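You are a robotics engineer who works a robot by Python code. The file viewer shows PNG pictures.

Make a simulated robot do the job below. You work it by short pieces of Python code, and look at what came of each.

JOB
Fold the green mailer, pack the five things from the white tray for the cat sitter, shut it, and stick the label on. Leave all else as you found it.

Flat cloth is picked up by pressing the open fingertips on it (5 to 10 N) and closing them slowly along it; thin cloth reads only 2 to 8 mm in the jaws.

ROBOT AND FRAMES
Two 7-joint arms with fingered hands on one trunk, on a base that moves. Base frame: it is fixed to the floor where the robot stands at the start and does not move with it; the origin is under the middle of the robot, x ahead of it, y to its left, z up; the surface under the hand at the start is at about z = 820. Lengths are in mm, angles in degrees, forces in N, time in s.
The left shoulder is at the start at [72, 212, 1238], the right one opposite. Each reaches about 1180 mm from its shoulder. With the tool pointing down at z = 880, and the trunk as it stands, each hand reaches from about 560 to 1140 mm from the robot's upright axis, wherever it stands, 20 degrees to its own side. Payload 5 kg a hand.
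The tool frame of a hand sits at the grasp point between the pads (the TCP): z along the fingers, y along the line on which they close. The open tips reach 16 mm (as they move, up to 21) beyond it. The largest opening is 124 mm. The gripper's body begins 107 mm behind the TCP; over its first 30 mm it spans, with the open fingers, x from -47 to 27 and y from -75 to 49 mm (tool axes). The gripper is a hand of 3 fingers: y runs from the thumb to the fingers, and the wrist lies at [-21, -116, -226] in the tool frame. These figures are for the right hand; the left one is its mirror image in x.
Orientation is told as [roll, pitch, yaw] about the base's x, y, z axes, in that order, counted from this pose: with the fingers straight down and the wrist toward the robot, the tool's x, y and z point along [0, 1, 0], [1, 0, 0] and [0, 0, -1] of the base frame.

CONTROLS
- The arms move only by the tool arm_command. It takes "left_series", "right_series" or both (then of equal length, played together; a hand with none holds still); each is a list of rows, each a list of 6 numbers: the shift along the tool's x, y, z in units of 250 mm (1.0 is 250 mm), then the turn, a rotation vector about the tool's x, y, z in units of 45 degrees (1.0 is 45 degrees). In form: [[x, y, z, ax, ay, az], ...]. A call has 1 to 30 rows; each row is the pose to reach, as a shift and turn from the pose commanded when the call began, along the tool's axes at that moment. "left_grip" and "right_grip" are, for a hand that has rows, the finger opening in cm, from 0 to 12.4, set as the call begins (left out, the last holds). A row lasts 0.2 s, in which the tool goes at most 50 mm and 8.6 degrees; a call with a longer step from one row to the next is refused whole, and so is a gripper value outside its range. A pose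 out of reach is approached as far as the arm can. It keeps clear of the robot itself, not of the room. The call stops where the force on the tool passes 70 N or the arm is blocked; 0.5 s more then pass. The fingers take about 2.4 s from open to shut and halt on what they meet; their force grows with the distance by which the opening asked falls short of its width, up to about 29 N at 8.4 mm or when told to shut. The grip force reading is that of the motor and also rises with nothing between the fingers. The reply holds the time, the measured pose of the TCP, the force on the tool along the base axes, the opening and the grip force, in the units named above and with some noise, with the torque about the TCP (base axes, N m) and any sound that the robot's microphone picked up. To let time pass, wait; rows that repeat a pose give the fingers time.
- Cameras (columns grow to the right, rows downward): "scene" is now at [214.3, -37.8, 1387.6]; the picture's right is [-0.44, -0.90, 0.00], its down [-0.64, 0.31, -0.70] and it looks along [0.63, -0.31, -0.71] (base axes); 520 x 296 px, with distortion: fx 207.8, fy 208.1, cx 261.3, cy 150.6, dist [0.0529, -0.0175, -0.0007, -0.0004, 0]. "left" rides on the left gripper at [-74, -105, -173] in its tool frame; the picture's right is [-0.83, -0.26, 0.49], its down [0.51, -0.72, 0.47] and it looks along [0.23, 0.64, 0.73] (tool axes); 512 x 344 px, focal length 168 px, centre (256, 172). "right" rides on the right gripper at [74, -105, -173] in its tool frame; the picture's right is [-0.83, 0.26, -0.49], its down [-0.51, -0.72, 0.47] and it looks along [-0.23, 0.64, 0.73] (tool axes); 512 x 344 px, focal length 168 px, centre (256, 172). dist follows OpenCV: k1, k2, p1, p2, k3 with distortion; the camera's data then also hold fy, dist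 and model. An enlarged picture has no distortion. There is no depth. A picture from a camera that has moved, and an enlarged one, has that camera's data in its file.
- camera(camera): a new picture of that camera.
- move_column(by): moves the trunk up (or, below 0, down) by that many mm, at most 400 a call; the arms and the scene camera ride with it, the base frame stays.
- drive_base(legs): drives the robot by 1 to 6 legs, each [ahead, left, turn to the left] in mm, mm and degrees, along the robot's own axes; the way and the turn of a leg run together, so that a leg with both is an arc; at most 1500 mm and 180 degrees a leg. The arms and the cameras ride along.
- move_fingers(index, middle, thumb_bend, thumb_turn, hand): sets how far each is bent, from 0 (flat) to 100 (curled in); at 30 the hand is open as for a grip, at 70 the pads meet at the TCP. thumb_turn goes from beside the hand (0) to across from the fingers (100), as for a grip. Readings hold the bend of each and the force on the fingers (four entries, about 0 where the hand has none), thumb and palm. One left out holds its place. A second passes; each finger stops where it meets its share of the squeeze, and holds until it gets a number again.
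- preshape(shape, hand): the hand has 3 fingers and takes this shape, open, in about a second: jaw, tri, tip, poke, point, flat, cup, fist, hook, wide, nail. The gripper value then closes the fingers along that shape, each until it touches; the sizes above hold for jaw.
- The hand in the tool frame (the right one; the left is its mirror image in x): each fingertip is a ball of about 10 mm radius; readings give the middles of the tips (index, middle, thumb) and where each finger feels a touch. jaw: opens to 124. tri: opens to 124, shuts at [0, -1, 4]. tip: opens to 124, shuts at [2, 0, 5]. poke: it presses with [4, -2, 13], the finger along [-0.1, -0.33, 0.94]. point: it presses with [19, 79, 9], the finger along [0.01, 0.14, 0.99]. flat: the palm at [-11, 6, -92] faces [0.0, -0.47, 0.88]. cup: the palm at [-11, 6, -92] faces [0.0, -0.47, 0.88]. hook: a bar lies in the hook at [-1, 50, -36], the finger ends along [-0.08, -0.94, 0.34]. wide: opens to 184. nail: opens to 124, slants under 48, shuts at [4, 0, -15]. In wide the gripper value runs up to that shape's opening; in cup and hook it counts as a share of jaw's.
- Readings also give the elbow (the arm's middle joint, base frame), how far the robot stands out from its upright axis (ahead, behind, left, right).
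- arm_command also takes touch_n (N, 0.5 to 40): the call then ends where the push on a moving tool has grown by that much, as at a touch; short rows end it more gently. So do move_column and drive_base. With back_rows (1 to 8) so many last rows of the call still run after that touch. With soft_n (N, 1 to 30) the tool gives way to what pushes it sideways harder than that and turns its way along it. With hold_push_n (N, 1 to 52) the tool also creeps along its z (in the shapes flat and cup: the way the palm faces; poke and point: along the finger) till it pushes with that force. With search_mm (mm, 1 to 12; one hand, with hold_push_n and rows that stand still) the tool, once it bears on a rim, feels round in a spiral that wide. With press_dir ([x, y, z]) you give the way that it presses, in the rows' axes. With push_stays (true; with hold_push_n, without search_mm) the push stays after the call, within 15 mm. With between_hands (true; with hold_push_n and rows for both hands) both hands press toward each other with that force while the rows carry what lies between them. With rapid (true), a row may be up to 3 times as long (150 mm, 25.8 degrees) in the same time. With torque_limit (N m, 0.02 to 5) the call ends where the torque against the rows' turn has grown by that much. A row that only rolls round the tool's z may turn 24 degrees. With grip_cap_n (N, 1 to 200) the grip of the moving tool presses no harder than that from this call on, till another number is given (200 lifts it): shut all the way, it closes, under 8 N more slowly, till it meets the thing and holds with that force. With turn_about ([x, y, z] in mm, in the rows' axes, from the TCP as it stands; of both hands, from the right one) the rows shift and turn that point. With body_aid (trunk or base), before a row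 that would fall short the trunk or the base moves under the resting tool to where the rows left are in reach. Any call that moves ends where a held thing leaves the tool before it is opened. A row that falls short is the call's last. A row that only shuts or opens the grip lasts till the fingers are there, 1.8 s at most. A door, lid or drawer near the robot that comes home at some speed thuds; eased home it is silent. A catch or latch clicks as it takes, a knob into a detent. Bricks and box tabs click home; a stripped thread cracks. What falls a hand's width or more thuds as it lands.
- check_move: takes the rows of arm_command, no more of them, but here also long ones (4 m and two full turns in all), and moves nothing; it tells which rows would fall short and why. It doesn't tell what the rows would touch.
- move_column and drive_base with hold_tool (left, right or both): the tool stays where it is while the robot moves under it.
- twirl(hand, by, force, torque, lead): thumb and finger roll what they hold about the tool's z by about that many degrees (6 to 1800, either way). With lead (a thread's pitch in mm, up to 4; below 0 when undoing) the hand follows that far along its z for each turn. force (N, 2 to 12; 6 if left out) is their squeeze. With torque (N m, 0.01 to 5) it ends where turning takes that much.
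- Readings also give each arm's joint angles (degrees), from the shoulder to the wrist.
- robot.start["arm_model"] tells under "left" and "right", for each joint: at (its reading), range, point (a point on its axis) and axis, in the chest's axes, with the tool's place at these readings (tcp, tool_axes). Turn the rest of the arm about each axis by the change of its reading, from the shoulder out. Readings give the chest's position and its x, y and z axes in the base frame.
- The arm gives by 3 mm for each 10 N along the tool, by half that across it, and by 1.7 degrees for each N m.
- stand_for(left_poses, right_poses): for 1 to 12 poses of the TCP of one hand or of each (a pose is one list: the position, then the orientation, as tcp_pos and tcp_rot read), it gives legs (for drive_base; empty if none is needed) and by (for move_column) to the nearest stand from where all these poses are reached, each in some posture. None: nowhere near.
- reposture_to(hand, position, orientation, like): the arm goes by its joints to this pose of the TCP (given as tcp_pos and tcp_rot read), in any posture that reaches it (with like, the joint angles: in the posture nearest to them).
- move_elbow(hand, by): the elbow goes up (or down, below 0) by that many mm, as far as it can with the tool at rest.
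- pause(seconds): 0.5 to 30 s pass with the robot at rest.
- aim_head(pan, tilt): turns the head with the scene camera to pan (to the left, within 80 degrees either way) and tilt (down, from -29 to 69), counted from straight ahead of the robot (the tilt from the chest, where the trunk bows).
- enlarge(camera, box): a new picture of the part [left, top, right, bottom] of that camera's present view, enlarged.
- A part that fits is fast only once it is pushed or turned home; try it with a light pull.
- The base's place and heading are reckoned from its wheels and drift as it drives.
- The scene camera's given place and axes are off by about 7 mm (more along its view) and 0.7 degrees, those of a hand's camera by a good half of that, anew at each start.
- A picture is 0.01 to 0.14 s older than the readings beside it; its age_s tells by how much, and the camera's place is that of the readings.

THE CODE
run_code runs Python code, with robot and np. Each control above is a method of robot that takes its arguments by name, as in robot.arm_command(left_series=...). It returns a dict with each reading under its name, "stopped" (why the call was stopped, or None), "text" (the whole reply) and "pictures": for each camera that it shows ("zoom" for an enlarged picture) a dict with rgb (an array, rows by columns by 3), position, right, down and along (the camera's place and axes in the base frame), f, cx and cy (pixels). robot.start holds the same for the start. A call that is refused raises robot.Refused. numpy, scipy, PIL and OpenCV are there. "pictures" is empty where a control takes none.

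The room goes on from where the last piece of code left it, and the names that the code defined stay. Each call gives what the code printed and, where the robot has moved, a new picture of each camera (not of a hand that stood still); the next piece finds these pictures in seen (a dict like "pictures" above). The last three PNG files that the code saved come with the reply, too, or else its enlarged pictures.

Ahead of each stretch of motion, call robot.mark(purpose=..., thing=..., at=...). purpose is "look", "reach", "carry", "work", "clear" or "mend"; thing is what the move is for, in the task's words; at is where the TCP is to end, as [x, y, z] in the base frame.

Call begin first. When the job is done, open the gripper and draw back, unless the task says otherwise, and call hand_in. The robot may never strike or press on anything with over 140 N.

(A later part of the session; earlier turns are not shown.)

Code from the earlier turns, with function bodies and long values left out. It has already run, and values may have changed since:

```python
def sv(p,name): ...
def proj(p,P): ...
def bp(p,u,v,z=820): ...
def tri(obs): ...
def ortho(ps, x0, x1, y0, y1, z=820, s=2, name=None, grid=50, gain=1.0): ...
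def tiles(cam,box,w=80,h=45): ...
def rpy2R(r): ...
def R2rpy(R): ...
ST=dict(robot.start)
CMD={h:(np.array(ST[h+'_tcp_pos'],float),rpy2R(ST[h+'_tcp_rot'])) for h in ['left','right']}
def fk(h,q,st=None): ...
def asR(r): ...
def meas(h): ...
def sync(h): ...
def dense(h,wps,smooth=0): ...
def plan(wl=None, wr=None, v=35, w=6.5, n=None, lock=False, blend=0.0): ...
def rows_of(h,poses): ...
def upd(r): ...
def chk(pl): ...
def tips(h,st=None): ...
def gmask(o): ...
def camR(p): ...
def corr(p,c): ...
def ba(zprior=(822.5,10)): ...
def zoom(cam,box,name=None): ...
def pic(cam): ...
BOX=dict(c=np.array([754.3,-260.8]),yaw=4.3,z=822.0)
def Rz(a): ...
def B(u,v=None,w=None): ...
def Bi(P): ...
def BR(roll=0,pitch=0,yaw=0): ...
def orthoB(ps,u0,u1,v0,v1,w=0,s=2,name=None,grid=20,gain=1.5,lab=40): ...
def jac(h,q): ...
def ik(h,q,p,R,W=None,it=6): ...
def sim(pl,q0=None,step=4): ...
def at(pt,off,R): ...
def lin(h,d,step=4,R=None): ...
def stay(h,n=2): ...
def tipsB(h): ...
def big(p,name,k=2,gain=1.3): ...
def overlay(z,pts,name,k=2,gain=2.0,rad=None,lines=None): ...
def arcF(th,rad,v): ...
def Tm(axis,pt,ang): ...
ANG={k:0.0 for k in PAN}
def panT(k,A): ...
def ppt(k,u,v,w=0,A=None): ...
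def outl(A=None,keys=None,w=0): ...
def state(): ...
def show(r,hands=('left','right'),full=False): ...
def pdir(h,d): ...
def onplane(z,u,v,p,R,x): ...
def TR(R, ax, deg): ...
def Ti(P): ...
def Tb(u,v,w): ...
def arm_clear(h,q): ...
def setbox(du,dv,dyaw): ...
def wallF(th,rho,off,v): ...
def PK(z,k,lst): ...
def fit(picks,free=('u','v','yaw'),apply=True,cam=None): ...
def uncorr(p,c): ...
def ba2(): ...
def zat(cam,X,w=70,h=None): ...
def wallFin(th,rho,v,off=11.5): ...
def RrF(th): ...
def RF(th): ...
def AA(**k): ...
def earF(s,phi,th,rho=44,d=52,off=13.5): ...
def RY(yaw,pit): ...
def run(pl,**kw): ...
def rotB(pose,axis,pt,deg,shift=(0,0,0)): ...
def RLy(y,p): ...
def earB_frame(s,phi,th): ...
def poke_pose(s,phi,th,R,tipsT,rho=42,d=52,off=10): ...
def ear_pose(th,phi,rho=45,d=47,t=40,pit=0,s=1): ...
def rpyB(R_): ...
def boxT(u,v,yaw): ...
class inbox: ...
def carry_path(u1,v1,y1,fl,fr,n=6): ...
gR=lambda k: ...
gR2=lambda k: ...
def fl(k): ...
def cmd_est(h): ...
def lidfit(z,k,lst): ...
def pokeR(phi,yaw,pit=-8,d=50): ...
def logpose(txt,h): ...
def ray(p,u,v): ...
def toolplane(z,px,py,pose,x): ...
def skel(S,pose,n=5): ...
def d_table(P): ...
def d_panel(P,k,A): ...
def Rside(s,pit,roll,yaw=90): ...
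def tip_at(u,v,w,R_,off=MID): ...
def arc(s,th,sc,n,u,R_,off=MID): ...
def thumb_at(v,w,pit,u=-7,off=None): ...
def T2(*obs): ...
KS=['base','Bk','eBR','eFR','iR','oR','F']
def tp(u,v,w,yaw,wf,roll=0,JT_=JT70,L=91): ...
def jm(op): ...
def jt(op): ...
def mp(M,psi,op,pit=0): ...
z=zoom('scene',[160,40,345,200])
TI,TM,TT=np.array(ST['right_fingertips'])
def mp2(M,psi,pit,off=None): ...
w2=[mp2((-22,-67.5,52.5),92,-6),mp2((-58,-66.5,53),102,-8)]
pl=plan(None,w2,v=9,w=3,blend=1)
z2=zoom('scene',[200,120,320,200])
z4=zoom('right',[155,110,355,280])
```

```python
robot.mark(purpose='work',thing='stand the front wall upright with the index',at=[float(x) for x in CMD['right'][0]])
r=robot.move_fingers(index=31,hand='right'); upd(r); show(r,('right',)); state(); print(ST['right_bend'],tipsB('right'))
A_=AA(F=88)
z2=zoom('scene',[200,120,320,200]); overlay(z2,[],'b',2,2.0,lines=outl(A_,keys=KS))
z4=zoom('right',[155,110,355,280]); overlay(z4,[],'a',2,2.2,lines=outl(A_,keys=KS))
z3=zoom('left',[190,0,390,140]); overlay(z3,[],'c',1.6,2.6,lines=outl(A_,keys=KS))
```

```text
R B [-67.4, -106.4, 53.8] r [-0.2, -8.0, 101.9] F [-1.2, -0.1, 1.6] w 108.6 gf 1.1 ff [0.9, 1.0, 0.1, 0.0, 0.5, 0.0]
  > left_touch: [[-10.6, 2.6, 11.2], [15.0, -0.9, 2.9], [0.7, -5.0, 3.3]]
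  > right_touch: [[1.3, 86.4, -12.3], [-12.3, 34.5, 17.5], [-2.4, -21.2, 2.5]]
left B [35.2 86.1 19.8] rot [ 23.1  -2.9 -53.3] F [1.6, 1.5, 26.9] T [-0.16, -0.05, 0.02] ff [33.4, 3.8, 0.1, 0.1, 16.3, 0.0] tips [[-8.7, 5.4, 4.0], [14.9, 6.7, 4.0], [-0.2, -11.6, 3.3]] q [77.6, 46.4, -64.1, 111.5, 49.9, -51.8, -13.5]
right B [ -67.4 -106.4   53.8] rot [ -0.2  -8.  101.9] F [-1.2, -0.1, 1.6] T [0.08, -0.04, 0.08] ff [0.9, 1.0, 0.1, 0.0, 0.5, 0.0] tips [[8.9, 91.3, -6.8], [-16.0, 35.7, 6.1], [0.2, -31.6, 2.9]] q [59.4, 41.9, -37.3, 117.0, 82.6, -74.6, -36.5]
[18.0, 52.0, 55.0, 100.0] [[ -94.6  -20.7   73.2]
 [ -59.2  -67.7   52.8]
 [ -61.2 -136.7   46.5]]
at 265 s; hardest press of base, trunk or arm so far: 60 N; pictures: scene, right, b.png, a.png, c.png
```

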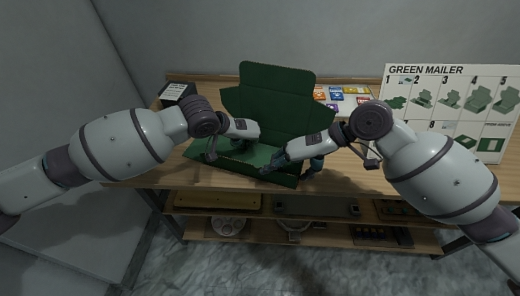

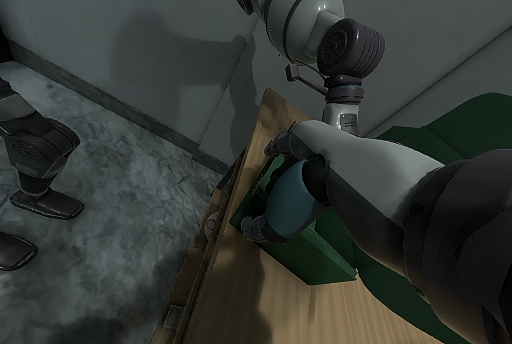

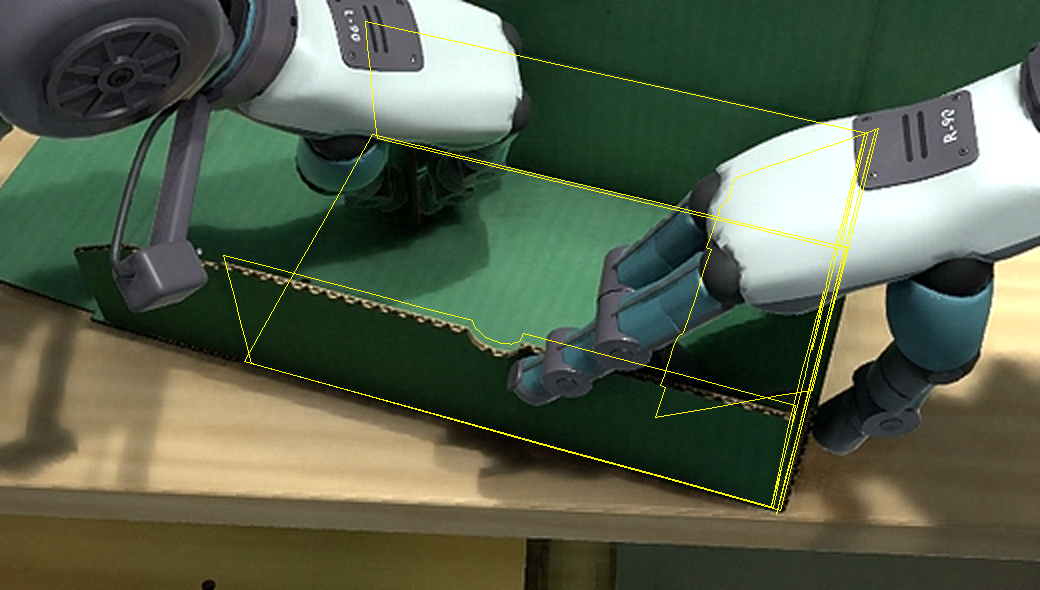

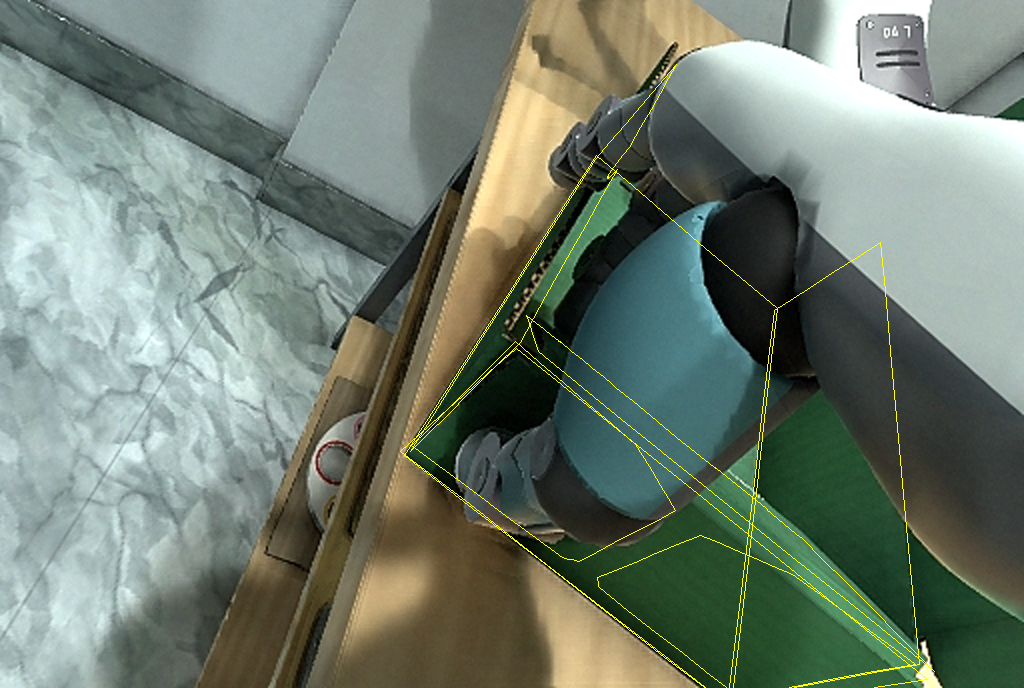

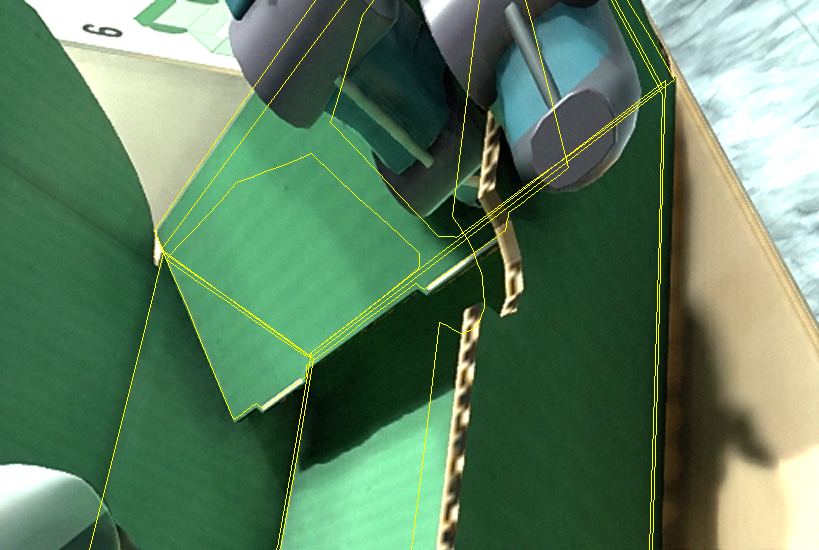

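```python
sync('right'); TI,TM,TT=np.array(ST['right_fingertips'])
w3=[mp2((-56.5,-68.5,51),101,-2),mp2((-55.5,-69.5,49),100,3)]
pl=plan(None,w3,v=4,w=2.5)
for pose in pl['right']: print([Bi(pose[0]+pose[1]@t).round(0).tolist() for t in (TI,TM,TT)])
r=run(pl,goon=True,touch_n=9); state(); print(ST['right_bend'],tipsB('right'))
z2=zoom('scene',[200,120,320,200]); overlay(z2,[],'b',2,2.0,lines=outl(A_,keys=KS))
z3=zoom('left',[190,0,390,140]); overlay(z3,[],'c',1.6,2.6,lines=outl(A_,keys=KS))
```

```text
[[-93.0, -20.0, 71.0], [-58.0, -68.0, 52.0], [-61.0, -137.0, 48.0]]
[[-92.0, -19.0, 68.0], [-57.0, -68.0, 51.0], [-60.0, -137.0, 50.0]]
[[-91.0, -19.0, 65.0], [-56.0, -69.0, 51.0], [-60.0, -138.0, 52.0]]
[[-91.0, -19.0, 62.0], [-56.0, -69.0, 50.0], [-60.0, -138.0, 54.0]]
[[-90.0, -18.0, 59.0], [-55.0, -69.0, 49.0], [-60.0, -138.0, 56.0]]
R B [-64.0, -106.9, 56.1] r [0.3, 2.8, 100.2] F [-2.0, 0.7, 0.9] w 104.8 gf 1.1 ff [1.2, 1.0, 0.0, 0.0, 0.7, 0.0]
  > left_touch: [[-11.2, 2.6, 10.5], [15.2, -0.8, 3.0], [0.1, -4.1, 2.8]]
  > right_touch: [[0.0, 74.9, -23.1], [-12.1, 35.8, 18.1], [-1.4, -22.0, 0.8]]
left B [35.2 86.1 19.8] rot [ 23.1  -2.9 -53.3] F [1.5, 1.6, 26.6] T [-0.15, -0.02, 0.01] ff [33.5, 3.7, 0.0, 0.0, 16.3, 0.0] tips [[-8.7, 5.4, 4.0], [14.9, 6.7, 4.0], [-0.2, -11.6, 3.3]] q [77.6, 46.4, -64.1, 111.5, 49.9, -51.8, -13.4]
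right B [ -64.  -106.9   56.1] rot [  0.3   2.8 100.2] F [-2.0, 0.7, 0.9] T [0.09, -0.02, 0.08] ff [1.2, 1.0, 0.0, 0.0, 0.7, 0.0] tips [[7.8, 88.2, -3.7], [-16.7, 36.6, 6.9], [0.2, -31.6, 2.9]] q [65.6, 39.9, -42.6, 117.4, 75.8, -82.5, -28.0]
[20.0, 52.0, 55.0, 100.0] [[ -87.3  -21.4   55.5]
 [ -54.   -68.3   47.3]
 [ -58.5 -138.1   54.7]]
at 267 s; hardest press of base, trunk or arm so far: 60 N; pictures: scene, right, b.png, c.png
```

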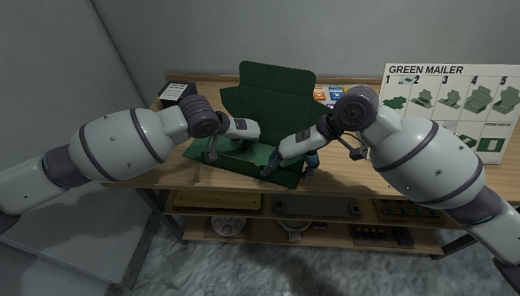

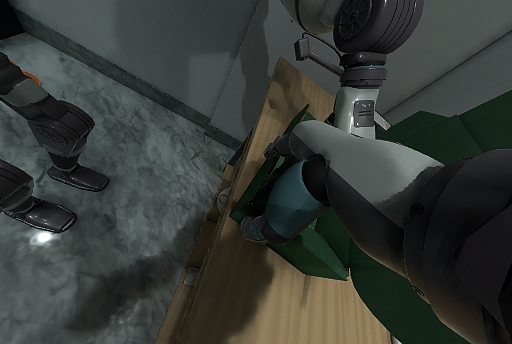

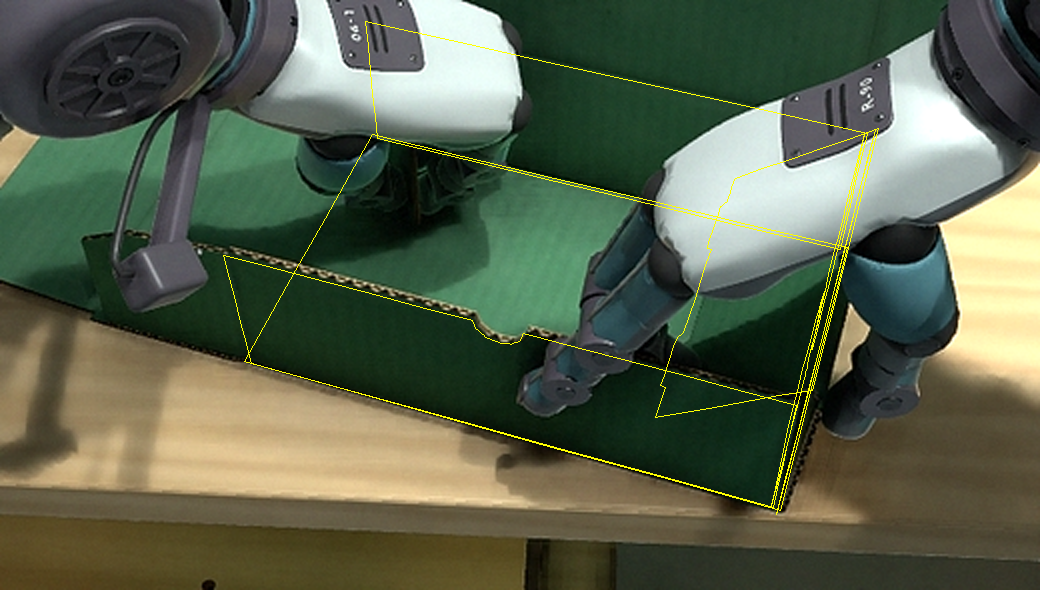

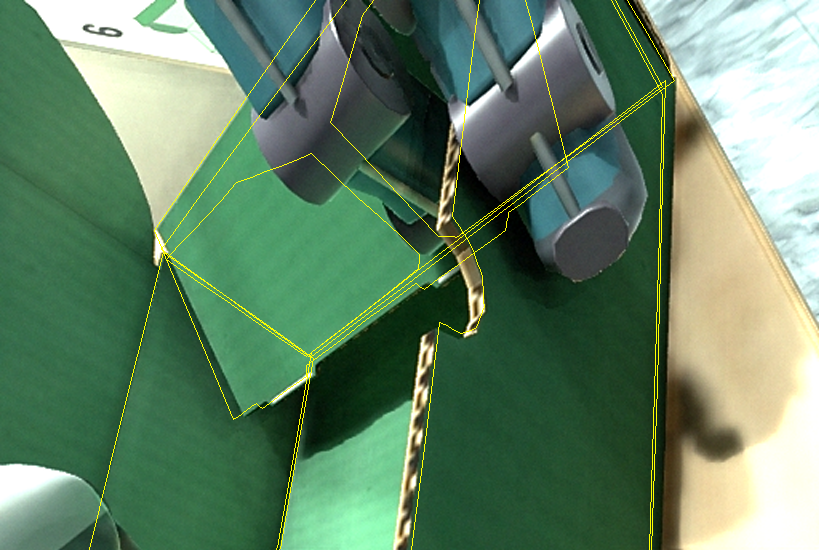

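```python
robot.mark(purpose='work',thing='roll the right inner wall down against the ears',at=[float(x) for x in CMD['right'][0]])
r=robot.move_fingers(middle=72,hand='right'); upd(r); show(r,('right',)); state(); print(ST['right_bend'],tipsB('right'))
A_=AA(F=89,sR=60,iR=100)
z2=zoom('scene',[200,120,320,200]); overlay(z2,[],'b',2,2.0,lines=outl(A_,keys=KS))
z3=zoom('left',[190,0,390,140]); overlay(z3,[],'c',1.6,2.6,lines=outl(A_,keys=KS))
```

```text
R B [-64.1, -107.1, 56.2] r [0.2, 2.9, 100.4] F [-1.2, 0.2, 0.9] w 102.1 gf 1.6 ff [1.6, 1.2, 0.0, 0.1, 0.2, 0.0]
  > left_touch: [[-10.5, 3.5, 11.8], [15.0, -1.4, 3.0], [0.0, -5.4, 2.8]]
  > right_touch: [[-1.3, 72.8, -22.7], [-10.2, 28.8, 18.0], -]
left B [35.2 86.  19.8] rot [ 23.1  -2.9 -53.3] F [1.1, 1.4, 27.5] T [-0.16, -0.07, 0.06] ff [33.9, 3.8, 0.0, 0.0, 16.3, 0.1] tips [[-8.7, 5.4, 4.0], [14.9, 6.7, 4.0], [-0.2, -11.6, 3.3]] q [77.6, 46.4, -64.1, 111.5, 49.9, -51.8, -13.5]
right B [ -64.1 -107.1   56.2] rot [  0.2   2.9 100.4] F [-1.2, 0.2, 0.9] T [0.02, -0.05, 0.12] ff [1.6, 1.2, 0.0, 0.1, 0.2, 0.0] tips [[7.0, 86.8, -2.9], [-15.9, 30.5, 7.0], [0.2, -31.6, 2.9]] q [65.6, 39.9, -42.6, 117.4, 75.8, -82.6, -28.0]
[21.0, 56.0, 55.0, 100.0] [[ -86.7  -23.    54.7]
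 [ -54.   -74.6   47.6]
 [ -58.6 -138.3   54.9]]
at 268 s; hardest press of base, trunk or arm so far: 60 N; pictures: scene, b.png, c.png
```

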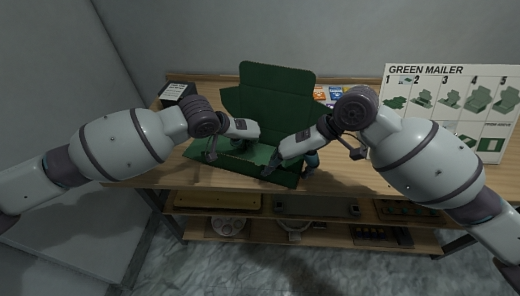

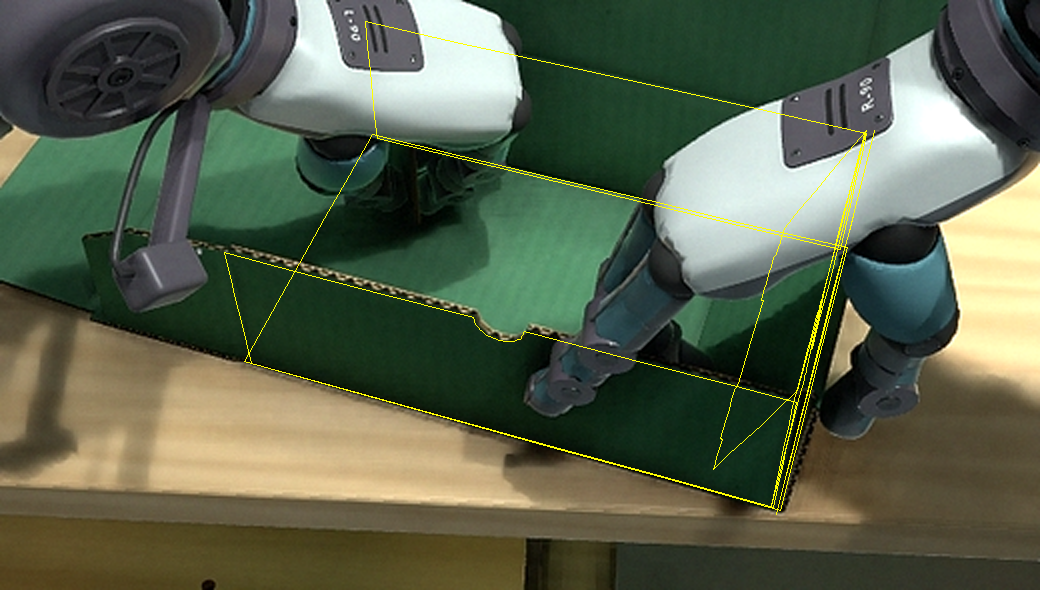

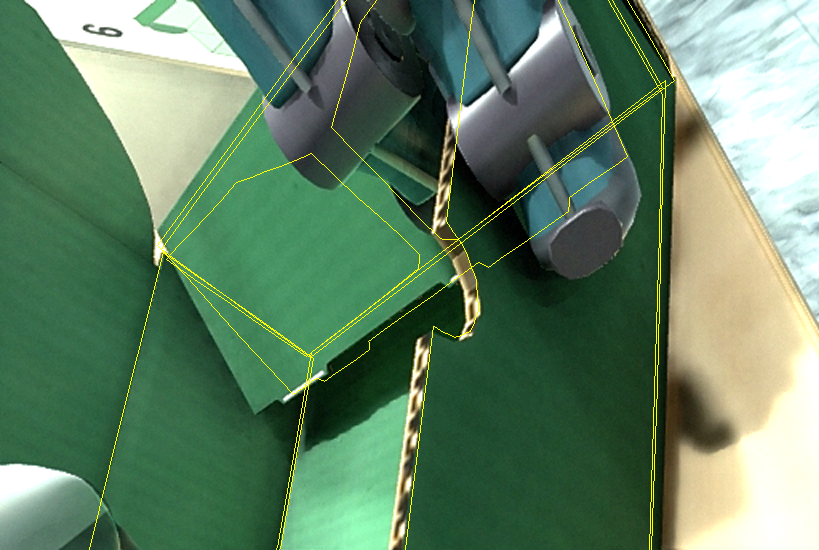

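```python
r=robot.move_fingers(index=20,middle=84,hand='right'); upd(r); show(r,('right',)); print(ST['right_bend'],tipsB('right'))
sync('right')
pl=lin('right',[-0.8,1.5,-10],step=2)
r=run(pl,goon=True,touch_n=10); print(ST['right_bend'],tipsB('right'))
z3=zoom('left',[190,0,390,140]); overlay(z3,[],'c',1.6,2.6,lines=outl(A_,keys=KS))
```

```text
R B [-65.1, -106.5, 55.8] r [0.4, 2.8, 100.4] F [-0.3, 3.8, 0.5] w 98.5 gf 2.0 ff [1.7, 2.1, 0.0, 0.1, 0.2, 0.0]
  > left_touch: [[-11.1, 3.5, 10.9], [15.0, -1.0, 2.4], [-0.8, -5.2, 3.0]]
  > right_touch: [[-0.9, 71.8, -21.6], [-9.8, 12.7, 13.8], -]
[24.0, 67.0, 55.0, 100.0] [[ -86.7  -27.7   52.9]
 [ -52.6  -87.2   51.7]
 [ -59.5 -137.7   54.4]]
R B [-65.2, -106.2, 45.0] r [0.3, 2.9, 100.2] F [0.8, 1.0, 0.8] w 100.9 gf 0.7 ff [0.0, 1.7, 0.0, 0.0, 0.1, 0.0]
  > left_touch: [[-11.2, 3.0, 11.1], [14.7, -0.3, 3.4], [0.8, -5.8, 2.6]]
  > right_touch: [-, [-10.2, 11.4, 13.5], -]
[23.0, 68.0, 55.0, 100.0] [[ -87.5  -23.7   42.4]
 [ -53.   -88.8   42.5]
 [ -59.8 -137.4   43.7]]
at 271 s; hardest press of base, trunk or arm so far: 60 N; pictures: scene, right, c.png
```

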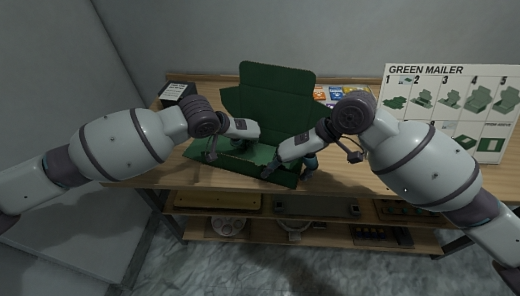

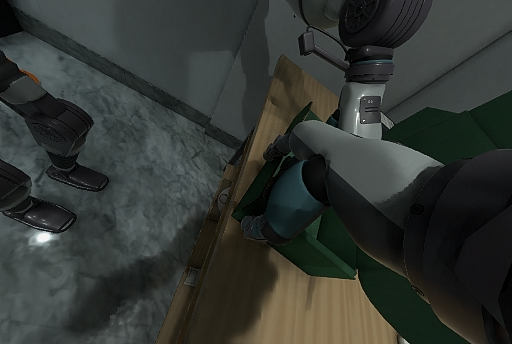

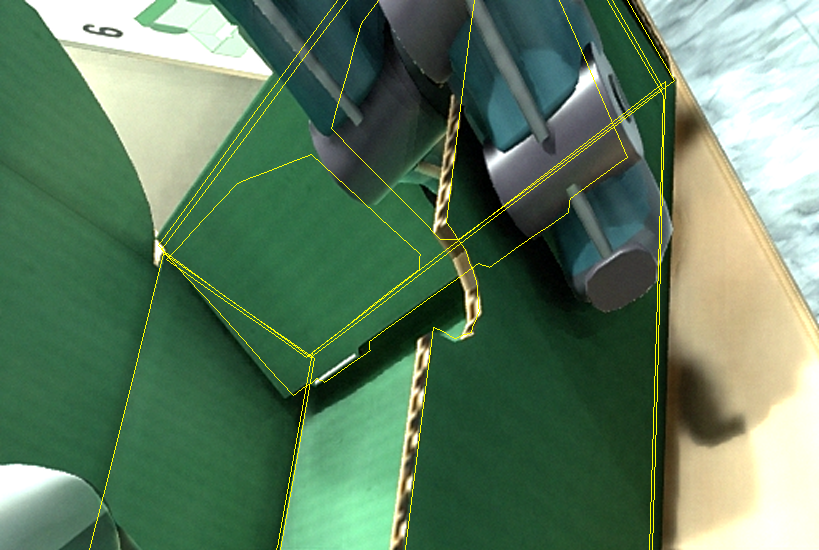

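```python
r=robot.move_fingers(middle=92,hand='right'); upd(r); show(r,('right',)); print(ST['right_bend'],tipsB('right'),ST['right_fingertips'])
print([l for l in r['text'].split('\n') if 'sound' in l.lower() or 'click' in l.lower()])
A_=AA(F=89,sR=88,iR=92)
z3=zoom('left',[190,0,390,140]); overlay(z3,[],'c',1.6,2.6,lines=outl(A_,keys=KS))
```

```text
R B [-64.7, -106.2, 44.8] r [0.3, 2.9, 100.3] F [0.5, 2.5, -0.7] w 98.2 gf 1.6 ff [0.0, 2.5, 0.0, 0.0, 0.1, 0.1]
  > left_touch: [[-11.1, 2.9, 10.4], [15.4, -0.9, 2.6], [-0.2, -5.1, 3.6]]
  > right_touch: [-, [-9.5, -3.1, 5.1], -]
[23.0, 73.0, 55.0, 100.0] [[ -85.8  -25.2   41.4]
 [ -49.9 -100.5   48.3]
 [ -59.4 -135.5   44.3]] [[6.3, 83.5, -0.8], [-15.6, 2.8, -3.7], [0.0, -29.7, 2.0]]
[]
at 272 s; hardest press of base, trunk or arm so far: 60 N; pictures: scene, c.png
```

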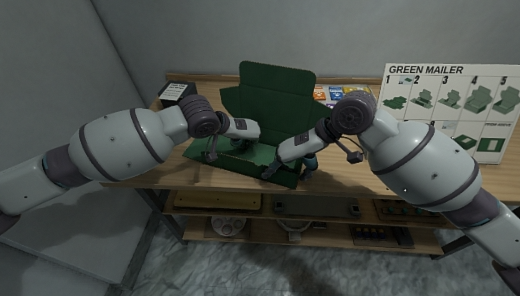

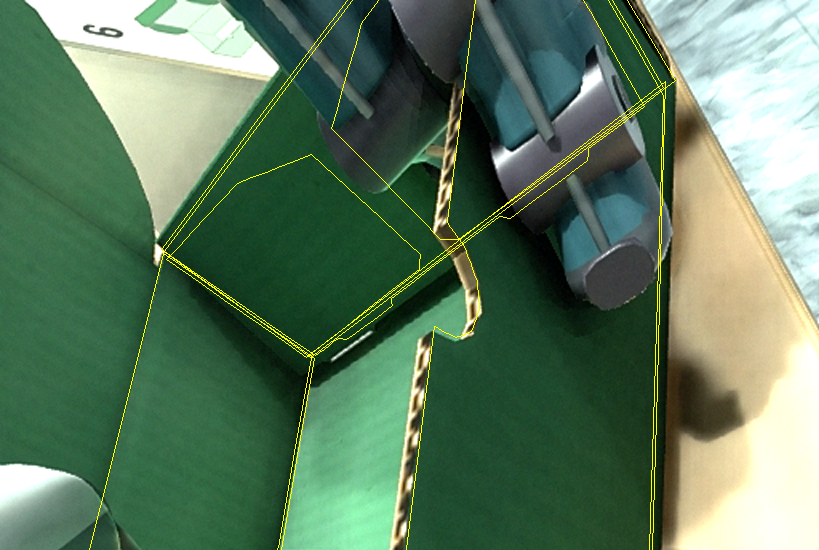

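```python
def snd(r): 
    return [l for l in r['text'].split('\n') if 'sound' in l.lower() or 'click' in l.lower() or 'heard' in l.lower()]
r=robot.move_fingers(middle=92,thumb_bend=64,hand='right'); upd(r); show(r,('right',)); print(ST['right_bend'],tipsB('right'),ST['right_fingertips'],snd(r))
z3=zoom('left',[220,10,360,110]); overlay(z3,[],'c',1.8,3.0,lines=outl(A_,keys=KS))
```

```text
R B [-65.1, -107.4, 45.6] r [0.4, 3.1, 100.4] F [-0.4, -3.8, 1.5] w 99.8 gf 13.3 ff [0.0, 10.4, 0.0, 0.0, 14.5, 0.1]
  > left_touch: [[-10.3, 3.8, 10.8], [14.0, -1.4, 3.0], [0.7, -5.6, 3.7]]
  > right_touch: [-, [-8.9, -6.9, 0.7], [-1.2, -15.8, 5.2]]
[19.0, 75.0, 65.0, 100.0] [[ -87.9  -20.5   46. ]
 [ -50.1 -104.1   51.4]
 [ -61.5 -131.3   42.3]] [[6.8, 89.4, -5.2], [-15.3, 0.2, -5.9], [0.8, -23.9, 4.6]] []
at 273 s; hardest press of base, trunk or arm so far: 60 N; pictures: scene, c.png
```

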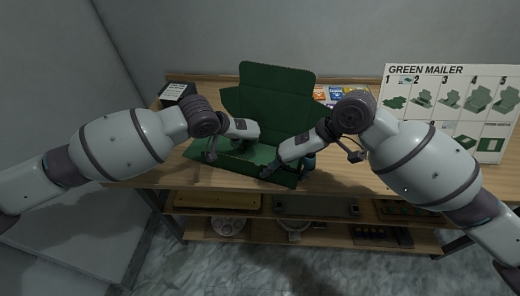

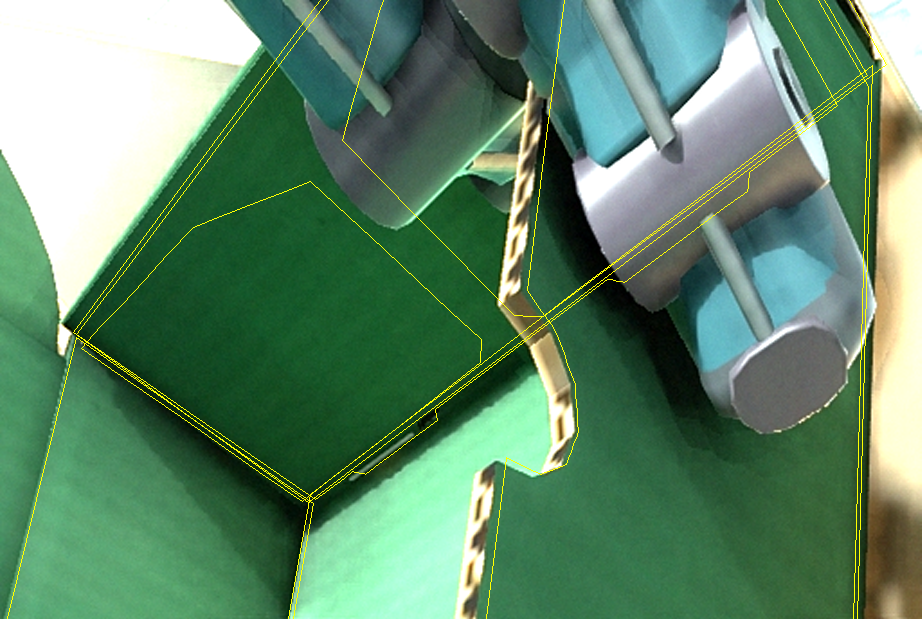

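```python
sync('right')
pl=lin('right',[0,-1.0,-11],step=1.6)
robot.mark(purpose='work',thing='press the right inner wall down till its tabs click',at=[float(x) for x in pl['right'][-1][0]])
r=run(pl,touch_n=24); print(ST['right_bend'],tipsB('right'),snd(r))
z3=zoom('left',[220,10,360,110]); overlay(z3,[],'c',1.8,3.0,lines=outl(A_,keys=['base','F']))
z4=zoom('right',[235,210,365,300]); big(z4,'a',1.8,2.5)
```

```text
!! off right 8.4 0.4
R B [-65.6, -106.9, 42.8] r [0.2, 3.4, 100.3] F [-3.5, -2.1, 17.7] w 98.7 gf 16.1 ff [0.3, 14.6, 0.1, 0.0, 17.0, 0.0]
  > left_touch: [[-11.9, 3.2, 10.2], [14.8, -0.7, 2.1], [0.2, -3.9, 3.2]]
  > right_touch: [[-2.6, 75.1, -28.0], [-8.5, -8.3, -1.4], [-0.2, -17.1, 5.3]]
[20.0, 75.0, 65.0, 100.0] [[ -88.5  -20.    42.6]
 [ -50.8 -104.9   51.5]
 [ -63.5 -130.7   39.4]] []
at 275 s; hardest press of base, trunk or arm so far: 60 N; pictures: scene, right, c.png, a.png
```

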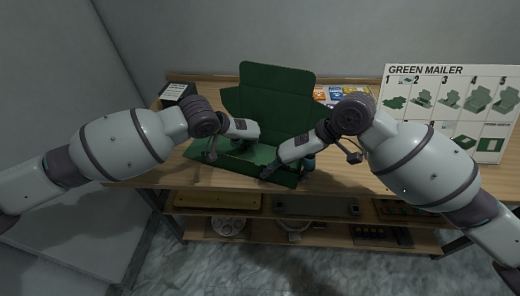

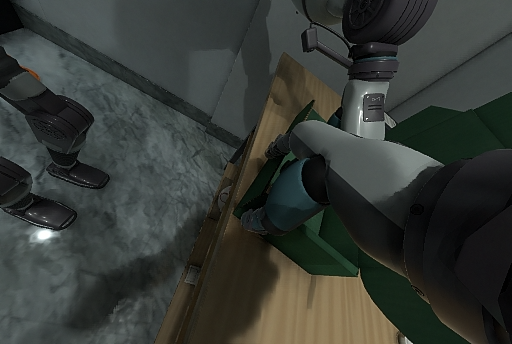

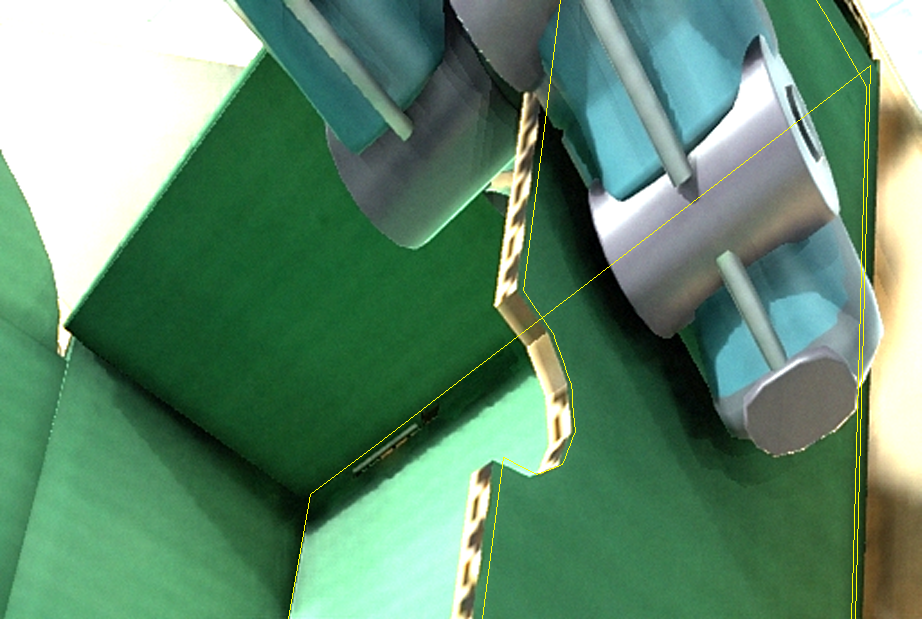

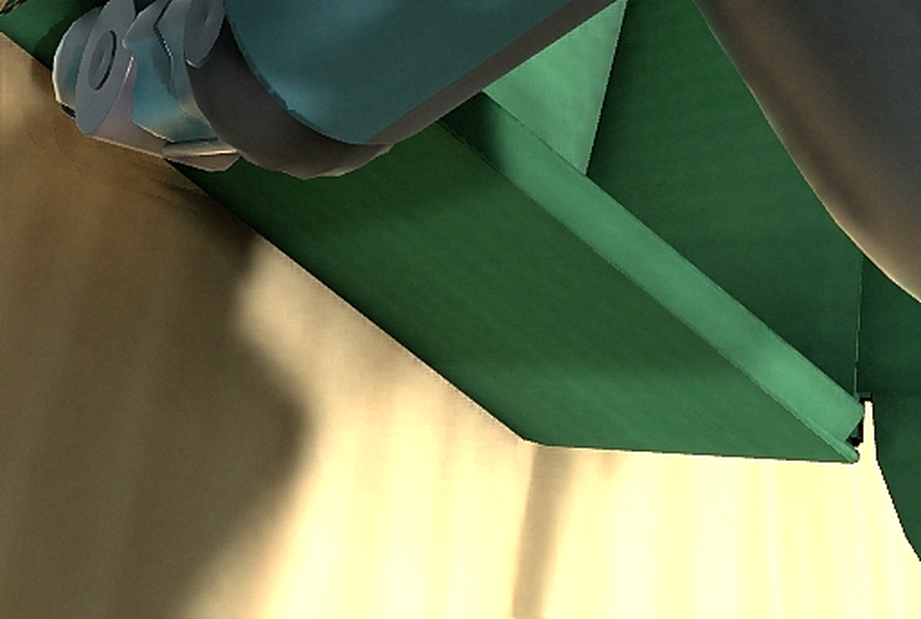

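```python
ANG.update(AA(F=89.5,oR=90,sR=58,iR=122))
z2=zoom('scene',[235,120,325,200]); overlay(z2,[],'b',2,2.0,lines=outl(keys=KS+['lid']))
z4=zoom('right',[205,190,365,300]); overlay(z4,[],'a',1.8,2.5,lines=outl(keys=KS+['lid']))
```

```text
at 275 s; hardest press of base, trunk or arm so far: 60 N; pictures: b.png, a.png
```

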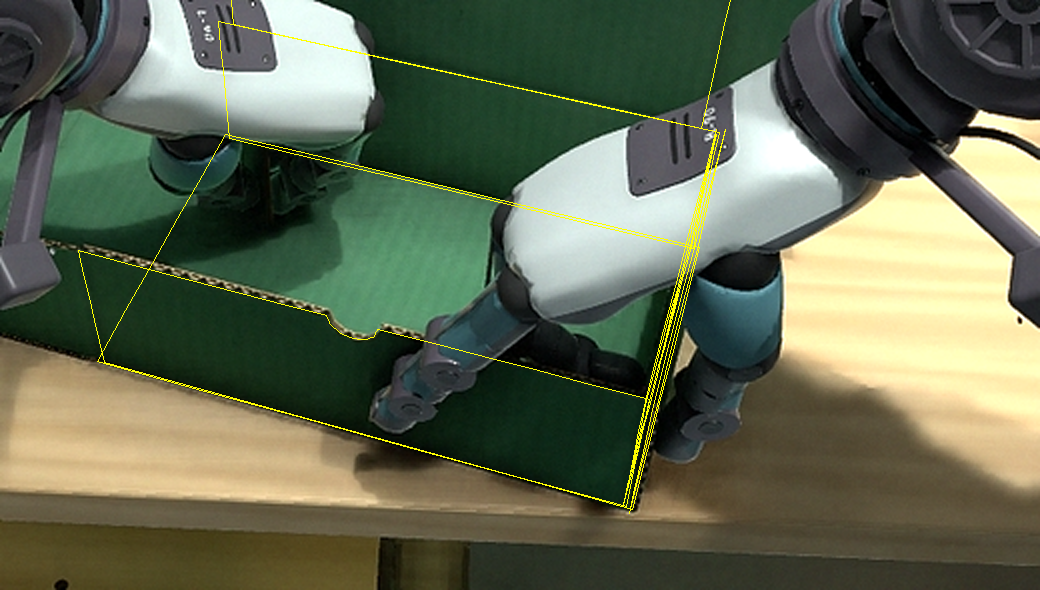

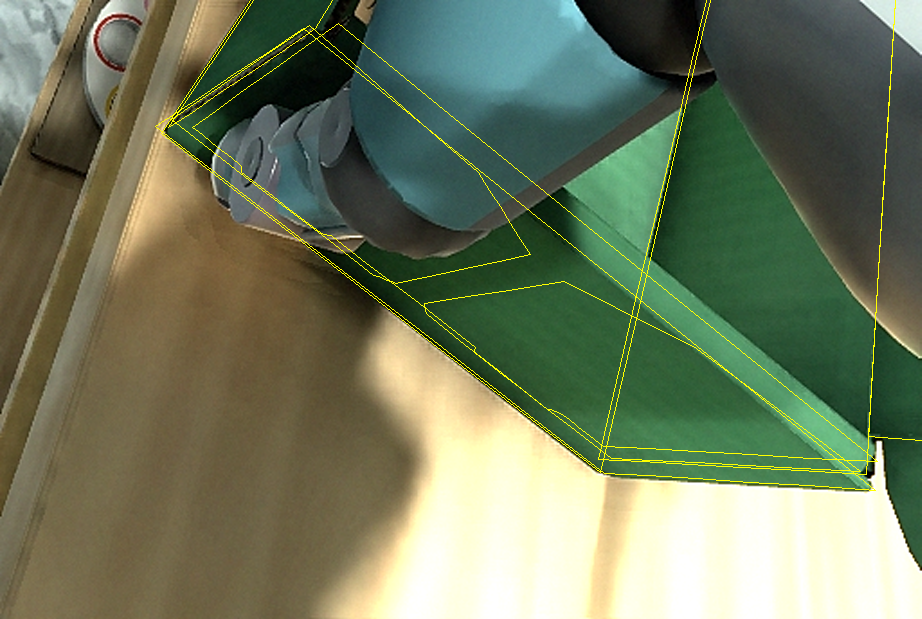

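```python
LI=np.array([-9,71.5,4])
Rp=TR(RY(-70,0),'y',15); print(rpyB(Rp),(Rz(-BOX['yaw'])@Rp).round(2))
m0=meas('left'); CMD['left']=(m0[0]+np.array([0,0,-15.]),m0[1])
top=(at(B(34,-120.5,106),LI,Rp),Rp); print(Bi(top[0]))
wl=[(m0[0]+Rz(BOX['yaw'])@np.array([-3,-2,3.]),m0[1]),(B(12,68,48),None),(B(2,30,108),TR(RY(-60,0),'y',19)),(top[0]+np.array([0,0,8]),Rp),top]
pl=plan(wl,None,v=19,w=5,blend=1); sim(pl)
robot.mark(purpose='reach',thing='top of the right inner wall',at=[float(x) for x in top[0]])
r=run(pl,goon=True,left_grip=12.4,grip_cap_n=30); state(); print(tipsB('left'),tipsB('right'))
z2=zoom('scene',[235,100,335,200]); overlay(z2,[],'b',2,2.0,lines=outl(keys=KS+['lid']))
z4=zoom('right',[245,170,385,300]); overlay(z4,[B(*tipsB('left')[0])],'a',1.8,2.5,lines=outl(keys=['sR','Bk','lid']))
```

```text
[ 15.   0. -70.] [[ 0.91  0.34  0.24]
 [ 0.33 -0.94  0.09]
 [ 0.26  0.   -0.97]]
[ 16.74177871 -50.69276812 112.19307471]
left n 12 q [ 88.  35. -65. 111.  69. -65. -21.] elbow [-319.  401.  236.] wrist [-132.   12.  336.] {'table': 134, 'wall': 99, 'card': 425} err 0.1
L B [17.4, -49.8, 110.4] r [14.1, 0.4, -70.5] F [0.5, -0.8, 0.7] w 117.9 gf 0.0 ff [0.1, 0.0, 0.0, 0.0, 0.0, 0.1]
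  > right_touch: [-, [-8.8, -13.3, -2.4], [-0.6, -21.2, 2.9]]
left B [ 17.4 -49.8 110.4] rot [ 14.1   0.4 -70.5] F [0.5, -0.8, 0.7] T [0.03, -0.03, -0.04] ff [0.1, 0.0, 0.0, 0.0, 0.0, 0.1] tips [[-7.7, 72.2, 3.0], [15.6, 71.0, 5.4], [0.3, -72.2, 1.4]] q [88.1, 35.0, -64.7, 111.1, 69.8, -66.1, -22.0]
right B [ -64.3 -105.5   36.1] rot [  0.5   3.3 100.3] F [-0.7, 1.8, 5.8] T [-0.12, 0.0, 0.0] ff [0.0, 7.3, 0.0, 0.1, 5.8, 0.0] tips [[6.7, 83.9, -2.4], [-14.7, -4.8, -11.5], [0.9, -30.2, 3.8]] q [64.3, 39.8, -43.3, 116.7, 74.4, -81.4, -28.9]
[[  35.2 -120.1  105.1]
 [  56.7 -111.3  108.5]
 [  -6.1   18.4  109.6]] [[ -85.9  -24.2   33.7]
 [ -49.  -106.9   47.7]
 [ -59.8 -135.6   34.1]]
at 278 s; hardest press of base, trunk or arm so far: 60 N; pictures: scene, right, left, b.png, a.png
```

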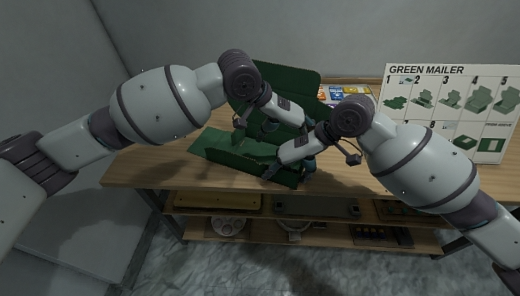

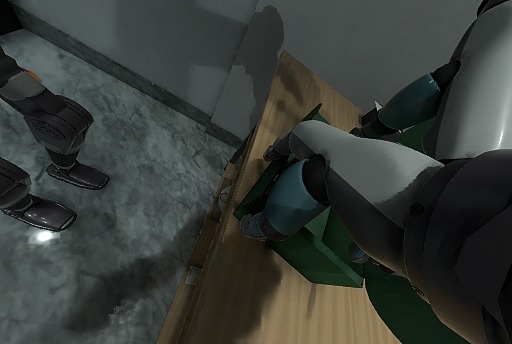

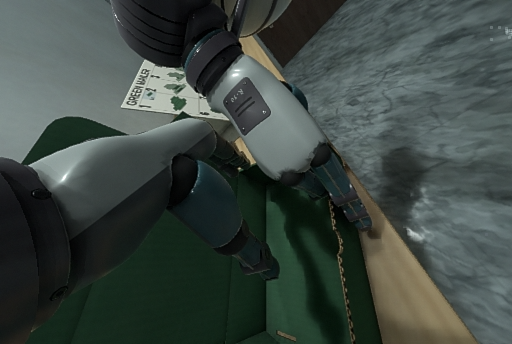

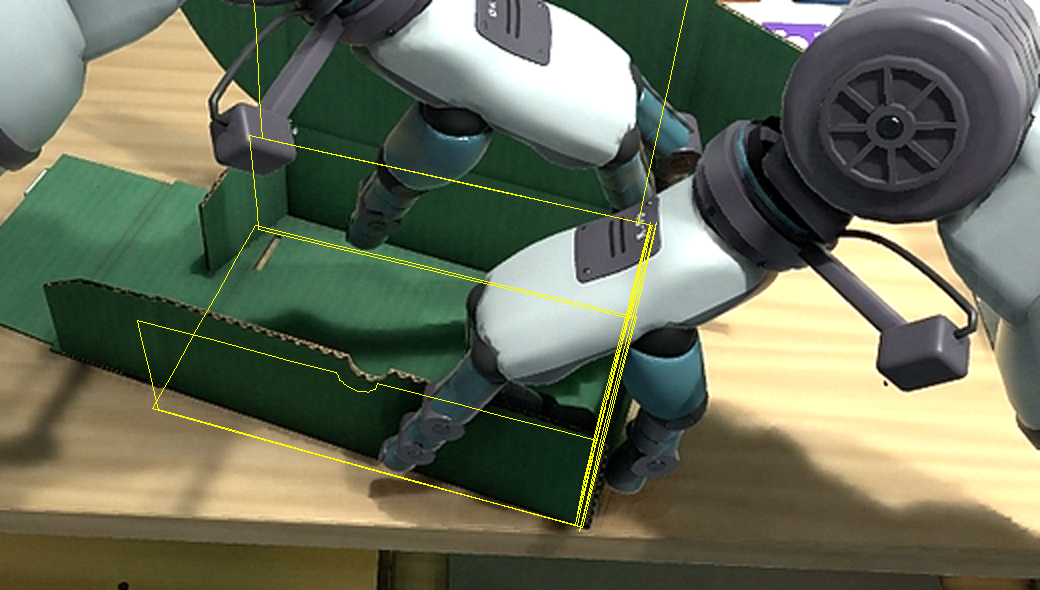

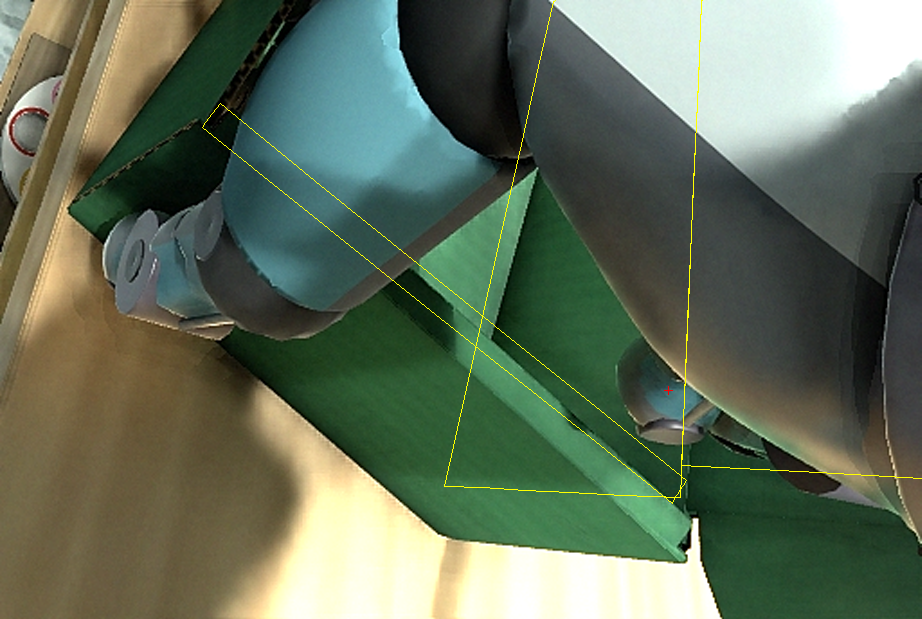

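```python
picks=PK(z2,2,[(256,269,'base',25,117.5),(276,237,'base',56,117.5),(287,215,'base',77,121),(62,157,'iL',72,286.5),(178,182,'oL',79,203),(46,285,'eFL',-137.5,193.5),(348,354,'F',-155.5,10.8),(393,370,'F',-155.5,-10.8),(588,524,'base',-79,-125)])+PK(z4,1.8,[(70,210,'base',-79,-125),(442,536,'base',79,-125),(685,560,'oR',79,-203),(692,520,'sR',74.5,-209.5)])
x_=fit(picks,free=('u','v','w','yaw','roll','F','oR'),apply=False)
print(snd(r))
pL=pic('left'); big(pL,'c',2,2.0)
```

```text
fit {'u': np.float64(11.2), 'v': np.float64(-5.8), 'w': np.float64(-2.3), 'yaw': np.float64(-3.5), 'roll': np.float64(-0.2), 'F': np.float64(90.8), 'oR': np.float64(91.2)} res mm [0.7, 0.6, 1.0, 0.6, 1.6, 1.2, 1.0, 3.0, 2.3, 2.2, 3.2, 1.5, 1.2] 
[]
at 278 s; hardest press of base, trunk or arm so far: 60 N; pictures: c.png
```

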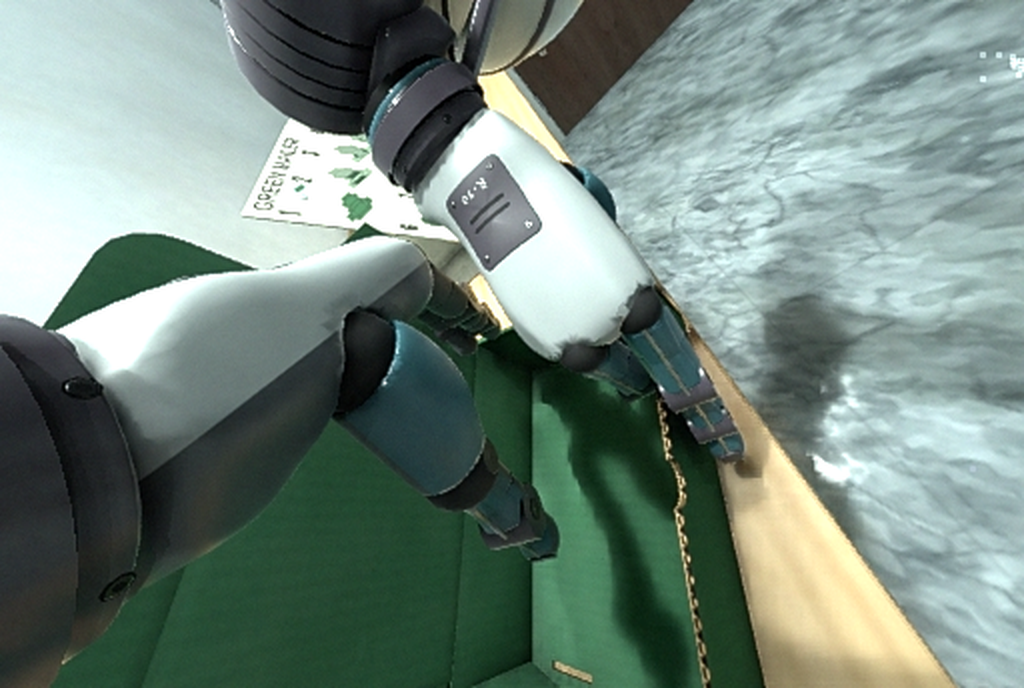

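```python
x_=fit(picks,free=('u','v','yaw','F','oR'),apply=True)
print(tipsB('left'),tipsB('right'))
z4=zoom('right',[245,170,385,300]); overlay(z4,[B(*tipsB('left')[0])],'a',1.8,2.5,lines=outl(keys=['sR','oR','Bk','lid']))
z3=zoom('left',[190,130,330,230]); overlay(z3,[B(*tipsB('left')[0])],'c',1.8,2.5,lines=outl(keys=['sR','iR','Bk','base','F']))
```

```text
fit {'u': np.float64(8.9), 'v': np.float64(-6.9), 'yaw': np.float64(-3.5), 'F': np.float64(91.2), 'oR': np.float64(91.5)} res mm [0.7, 0.5, 1.0, 0.6, 2.1, 1.6, 1.4, 2.1, 3.3, 3.3, 3.0, 1.6, 1.1] 
box in table frame [-81.1 -56.1   0. ] -18.8
[[  33.1 -111.4  105.1]
 [  54.  -101.3  108.5]
 [ -16.5   24.4  109.6]] [[ -93.6  -23.    33.7]
 [ -51.7 -103.4   47.7]
 [ -60.8 -132.6   34.1]]
at 278 s; hardest press of base, trunk or arm so far: 60 N; pictures: a.png, c.png
```

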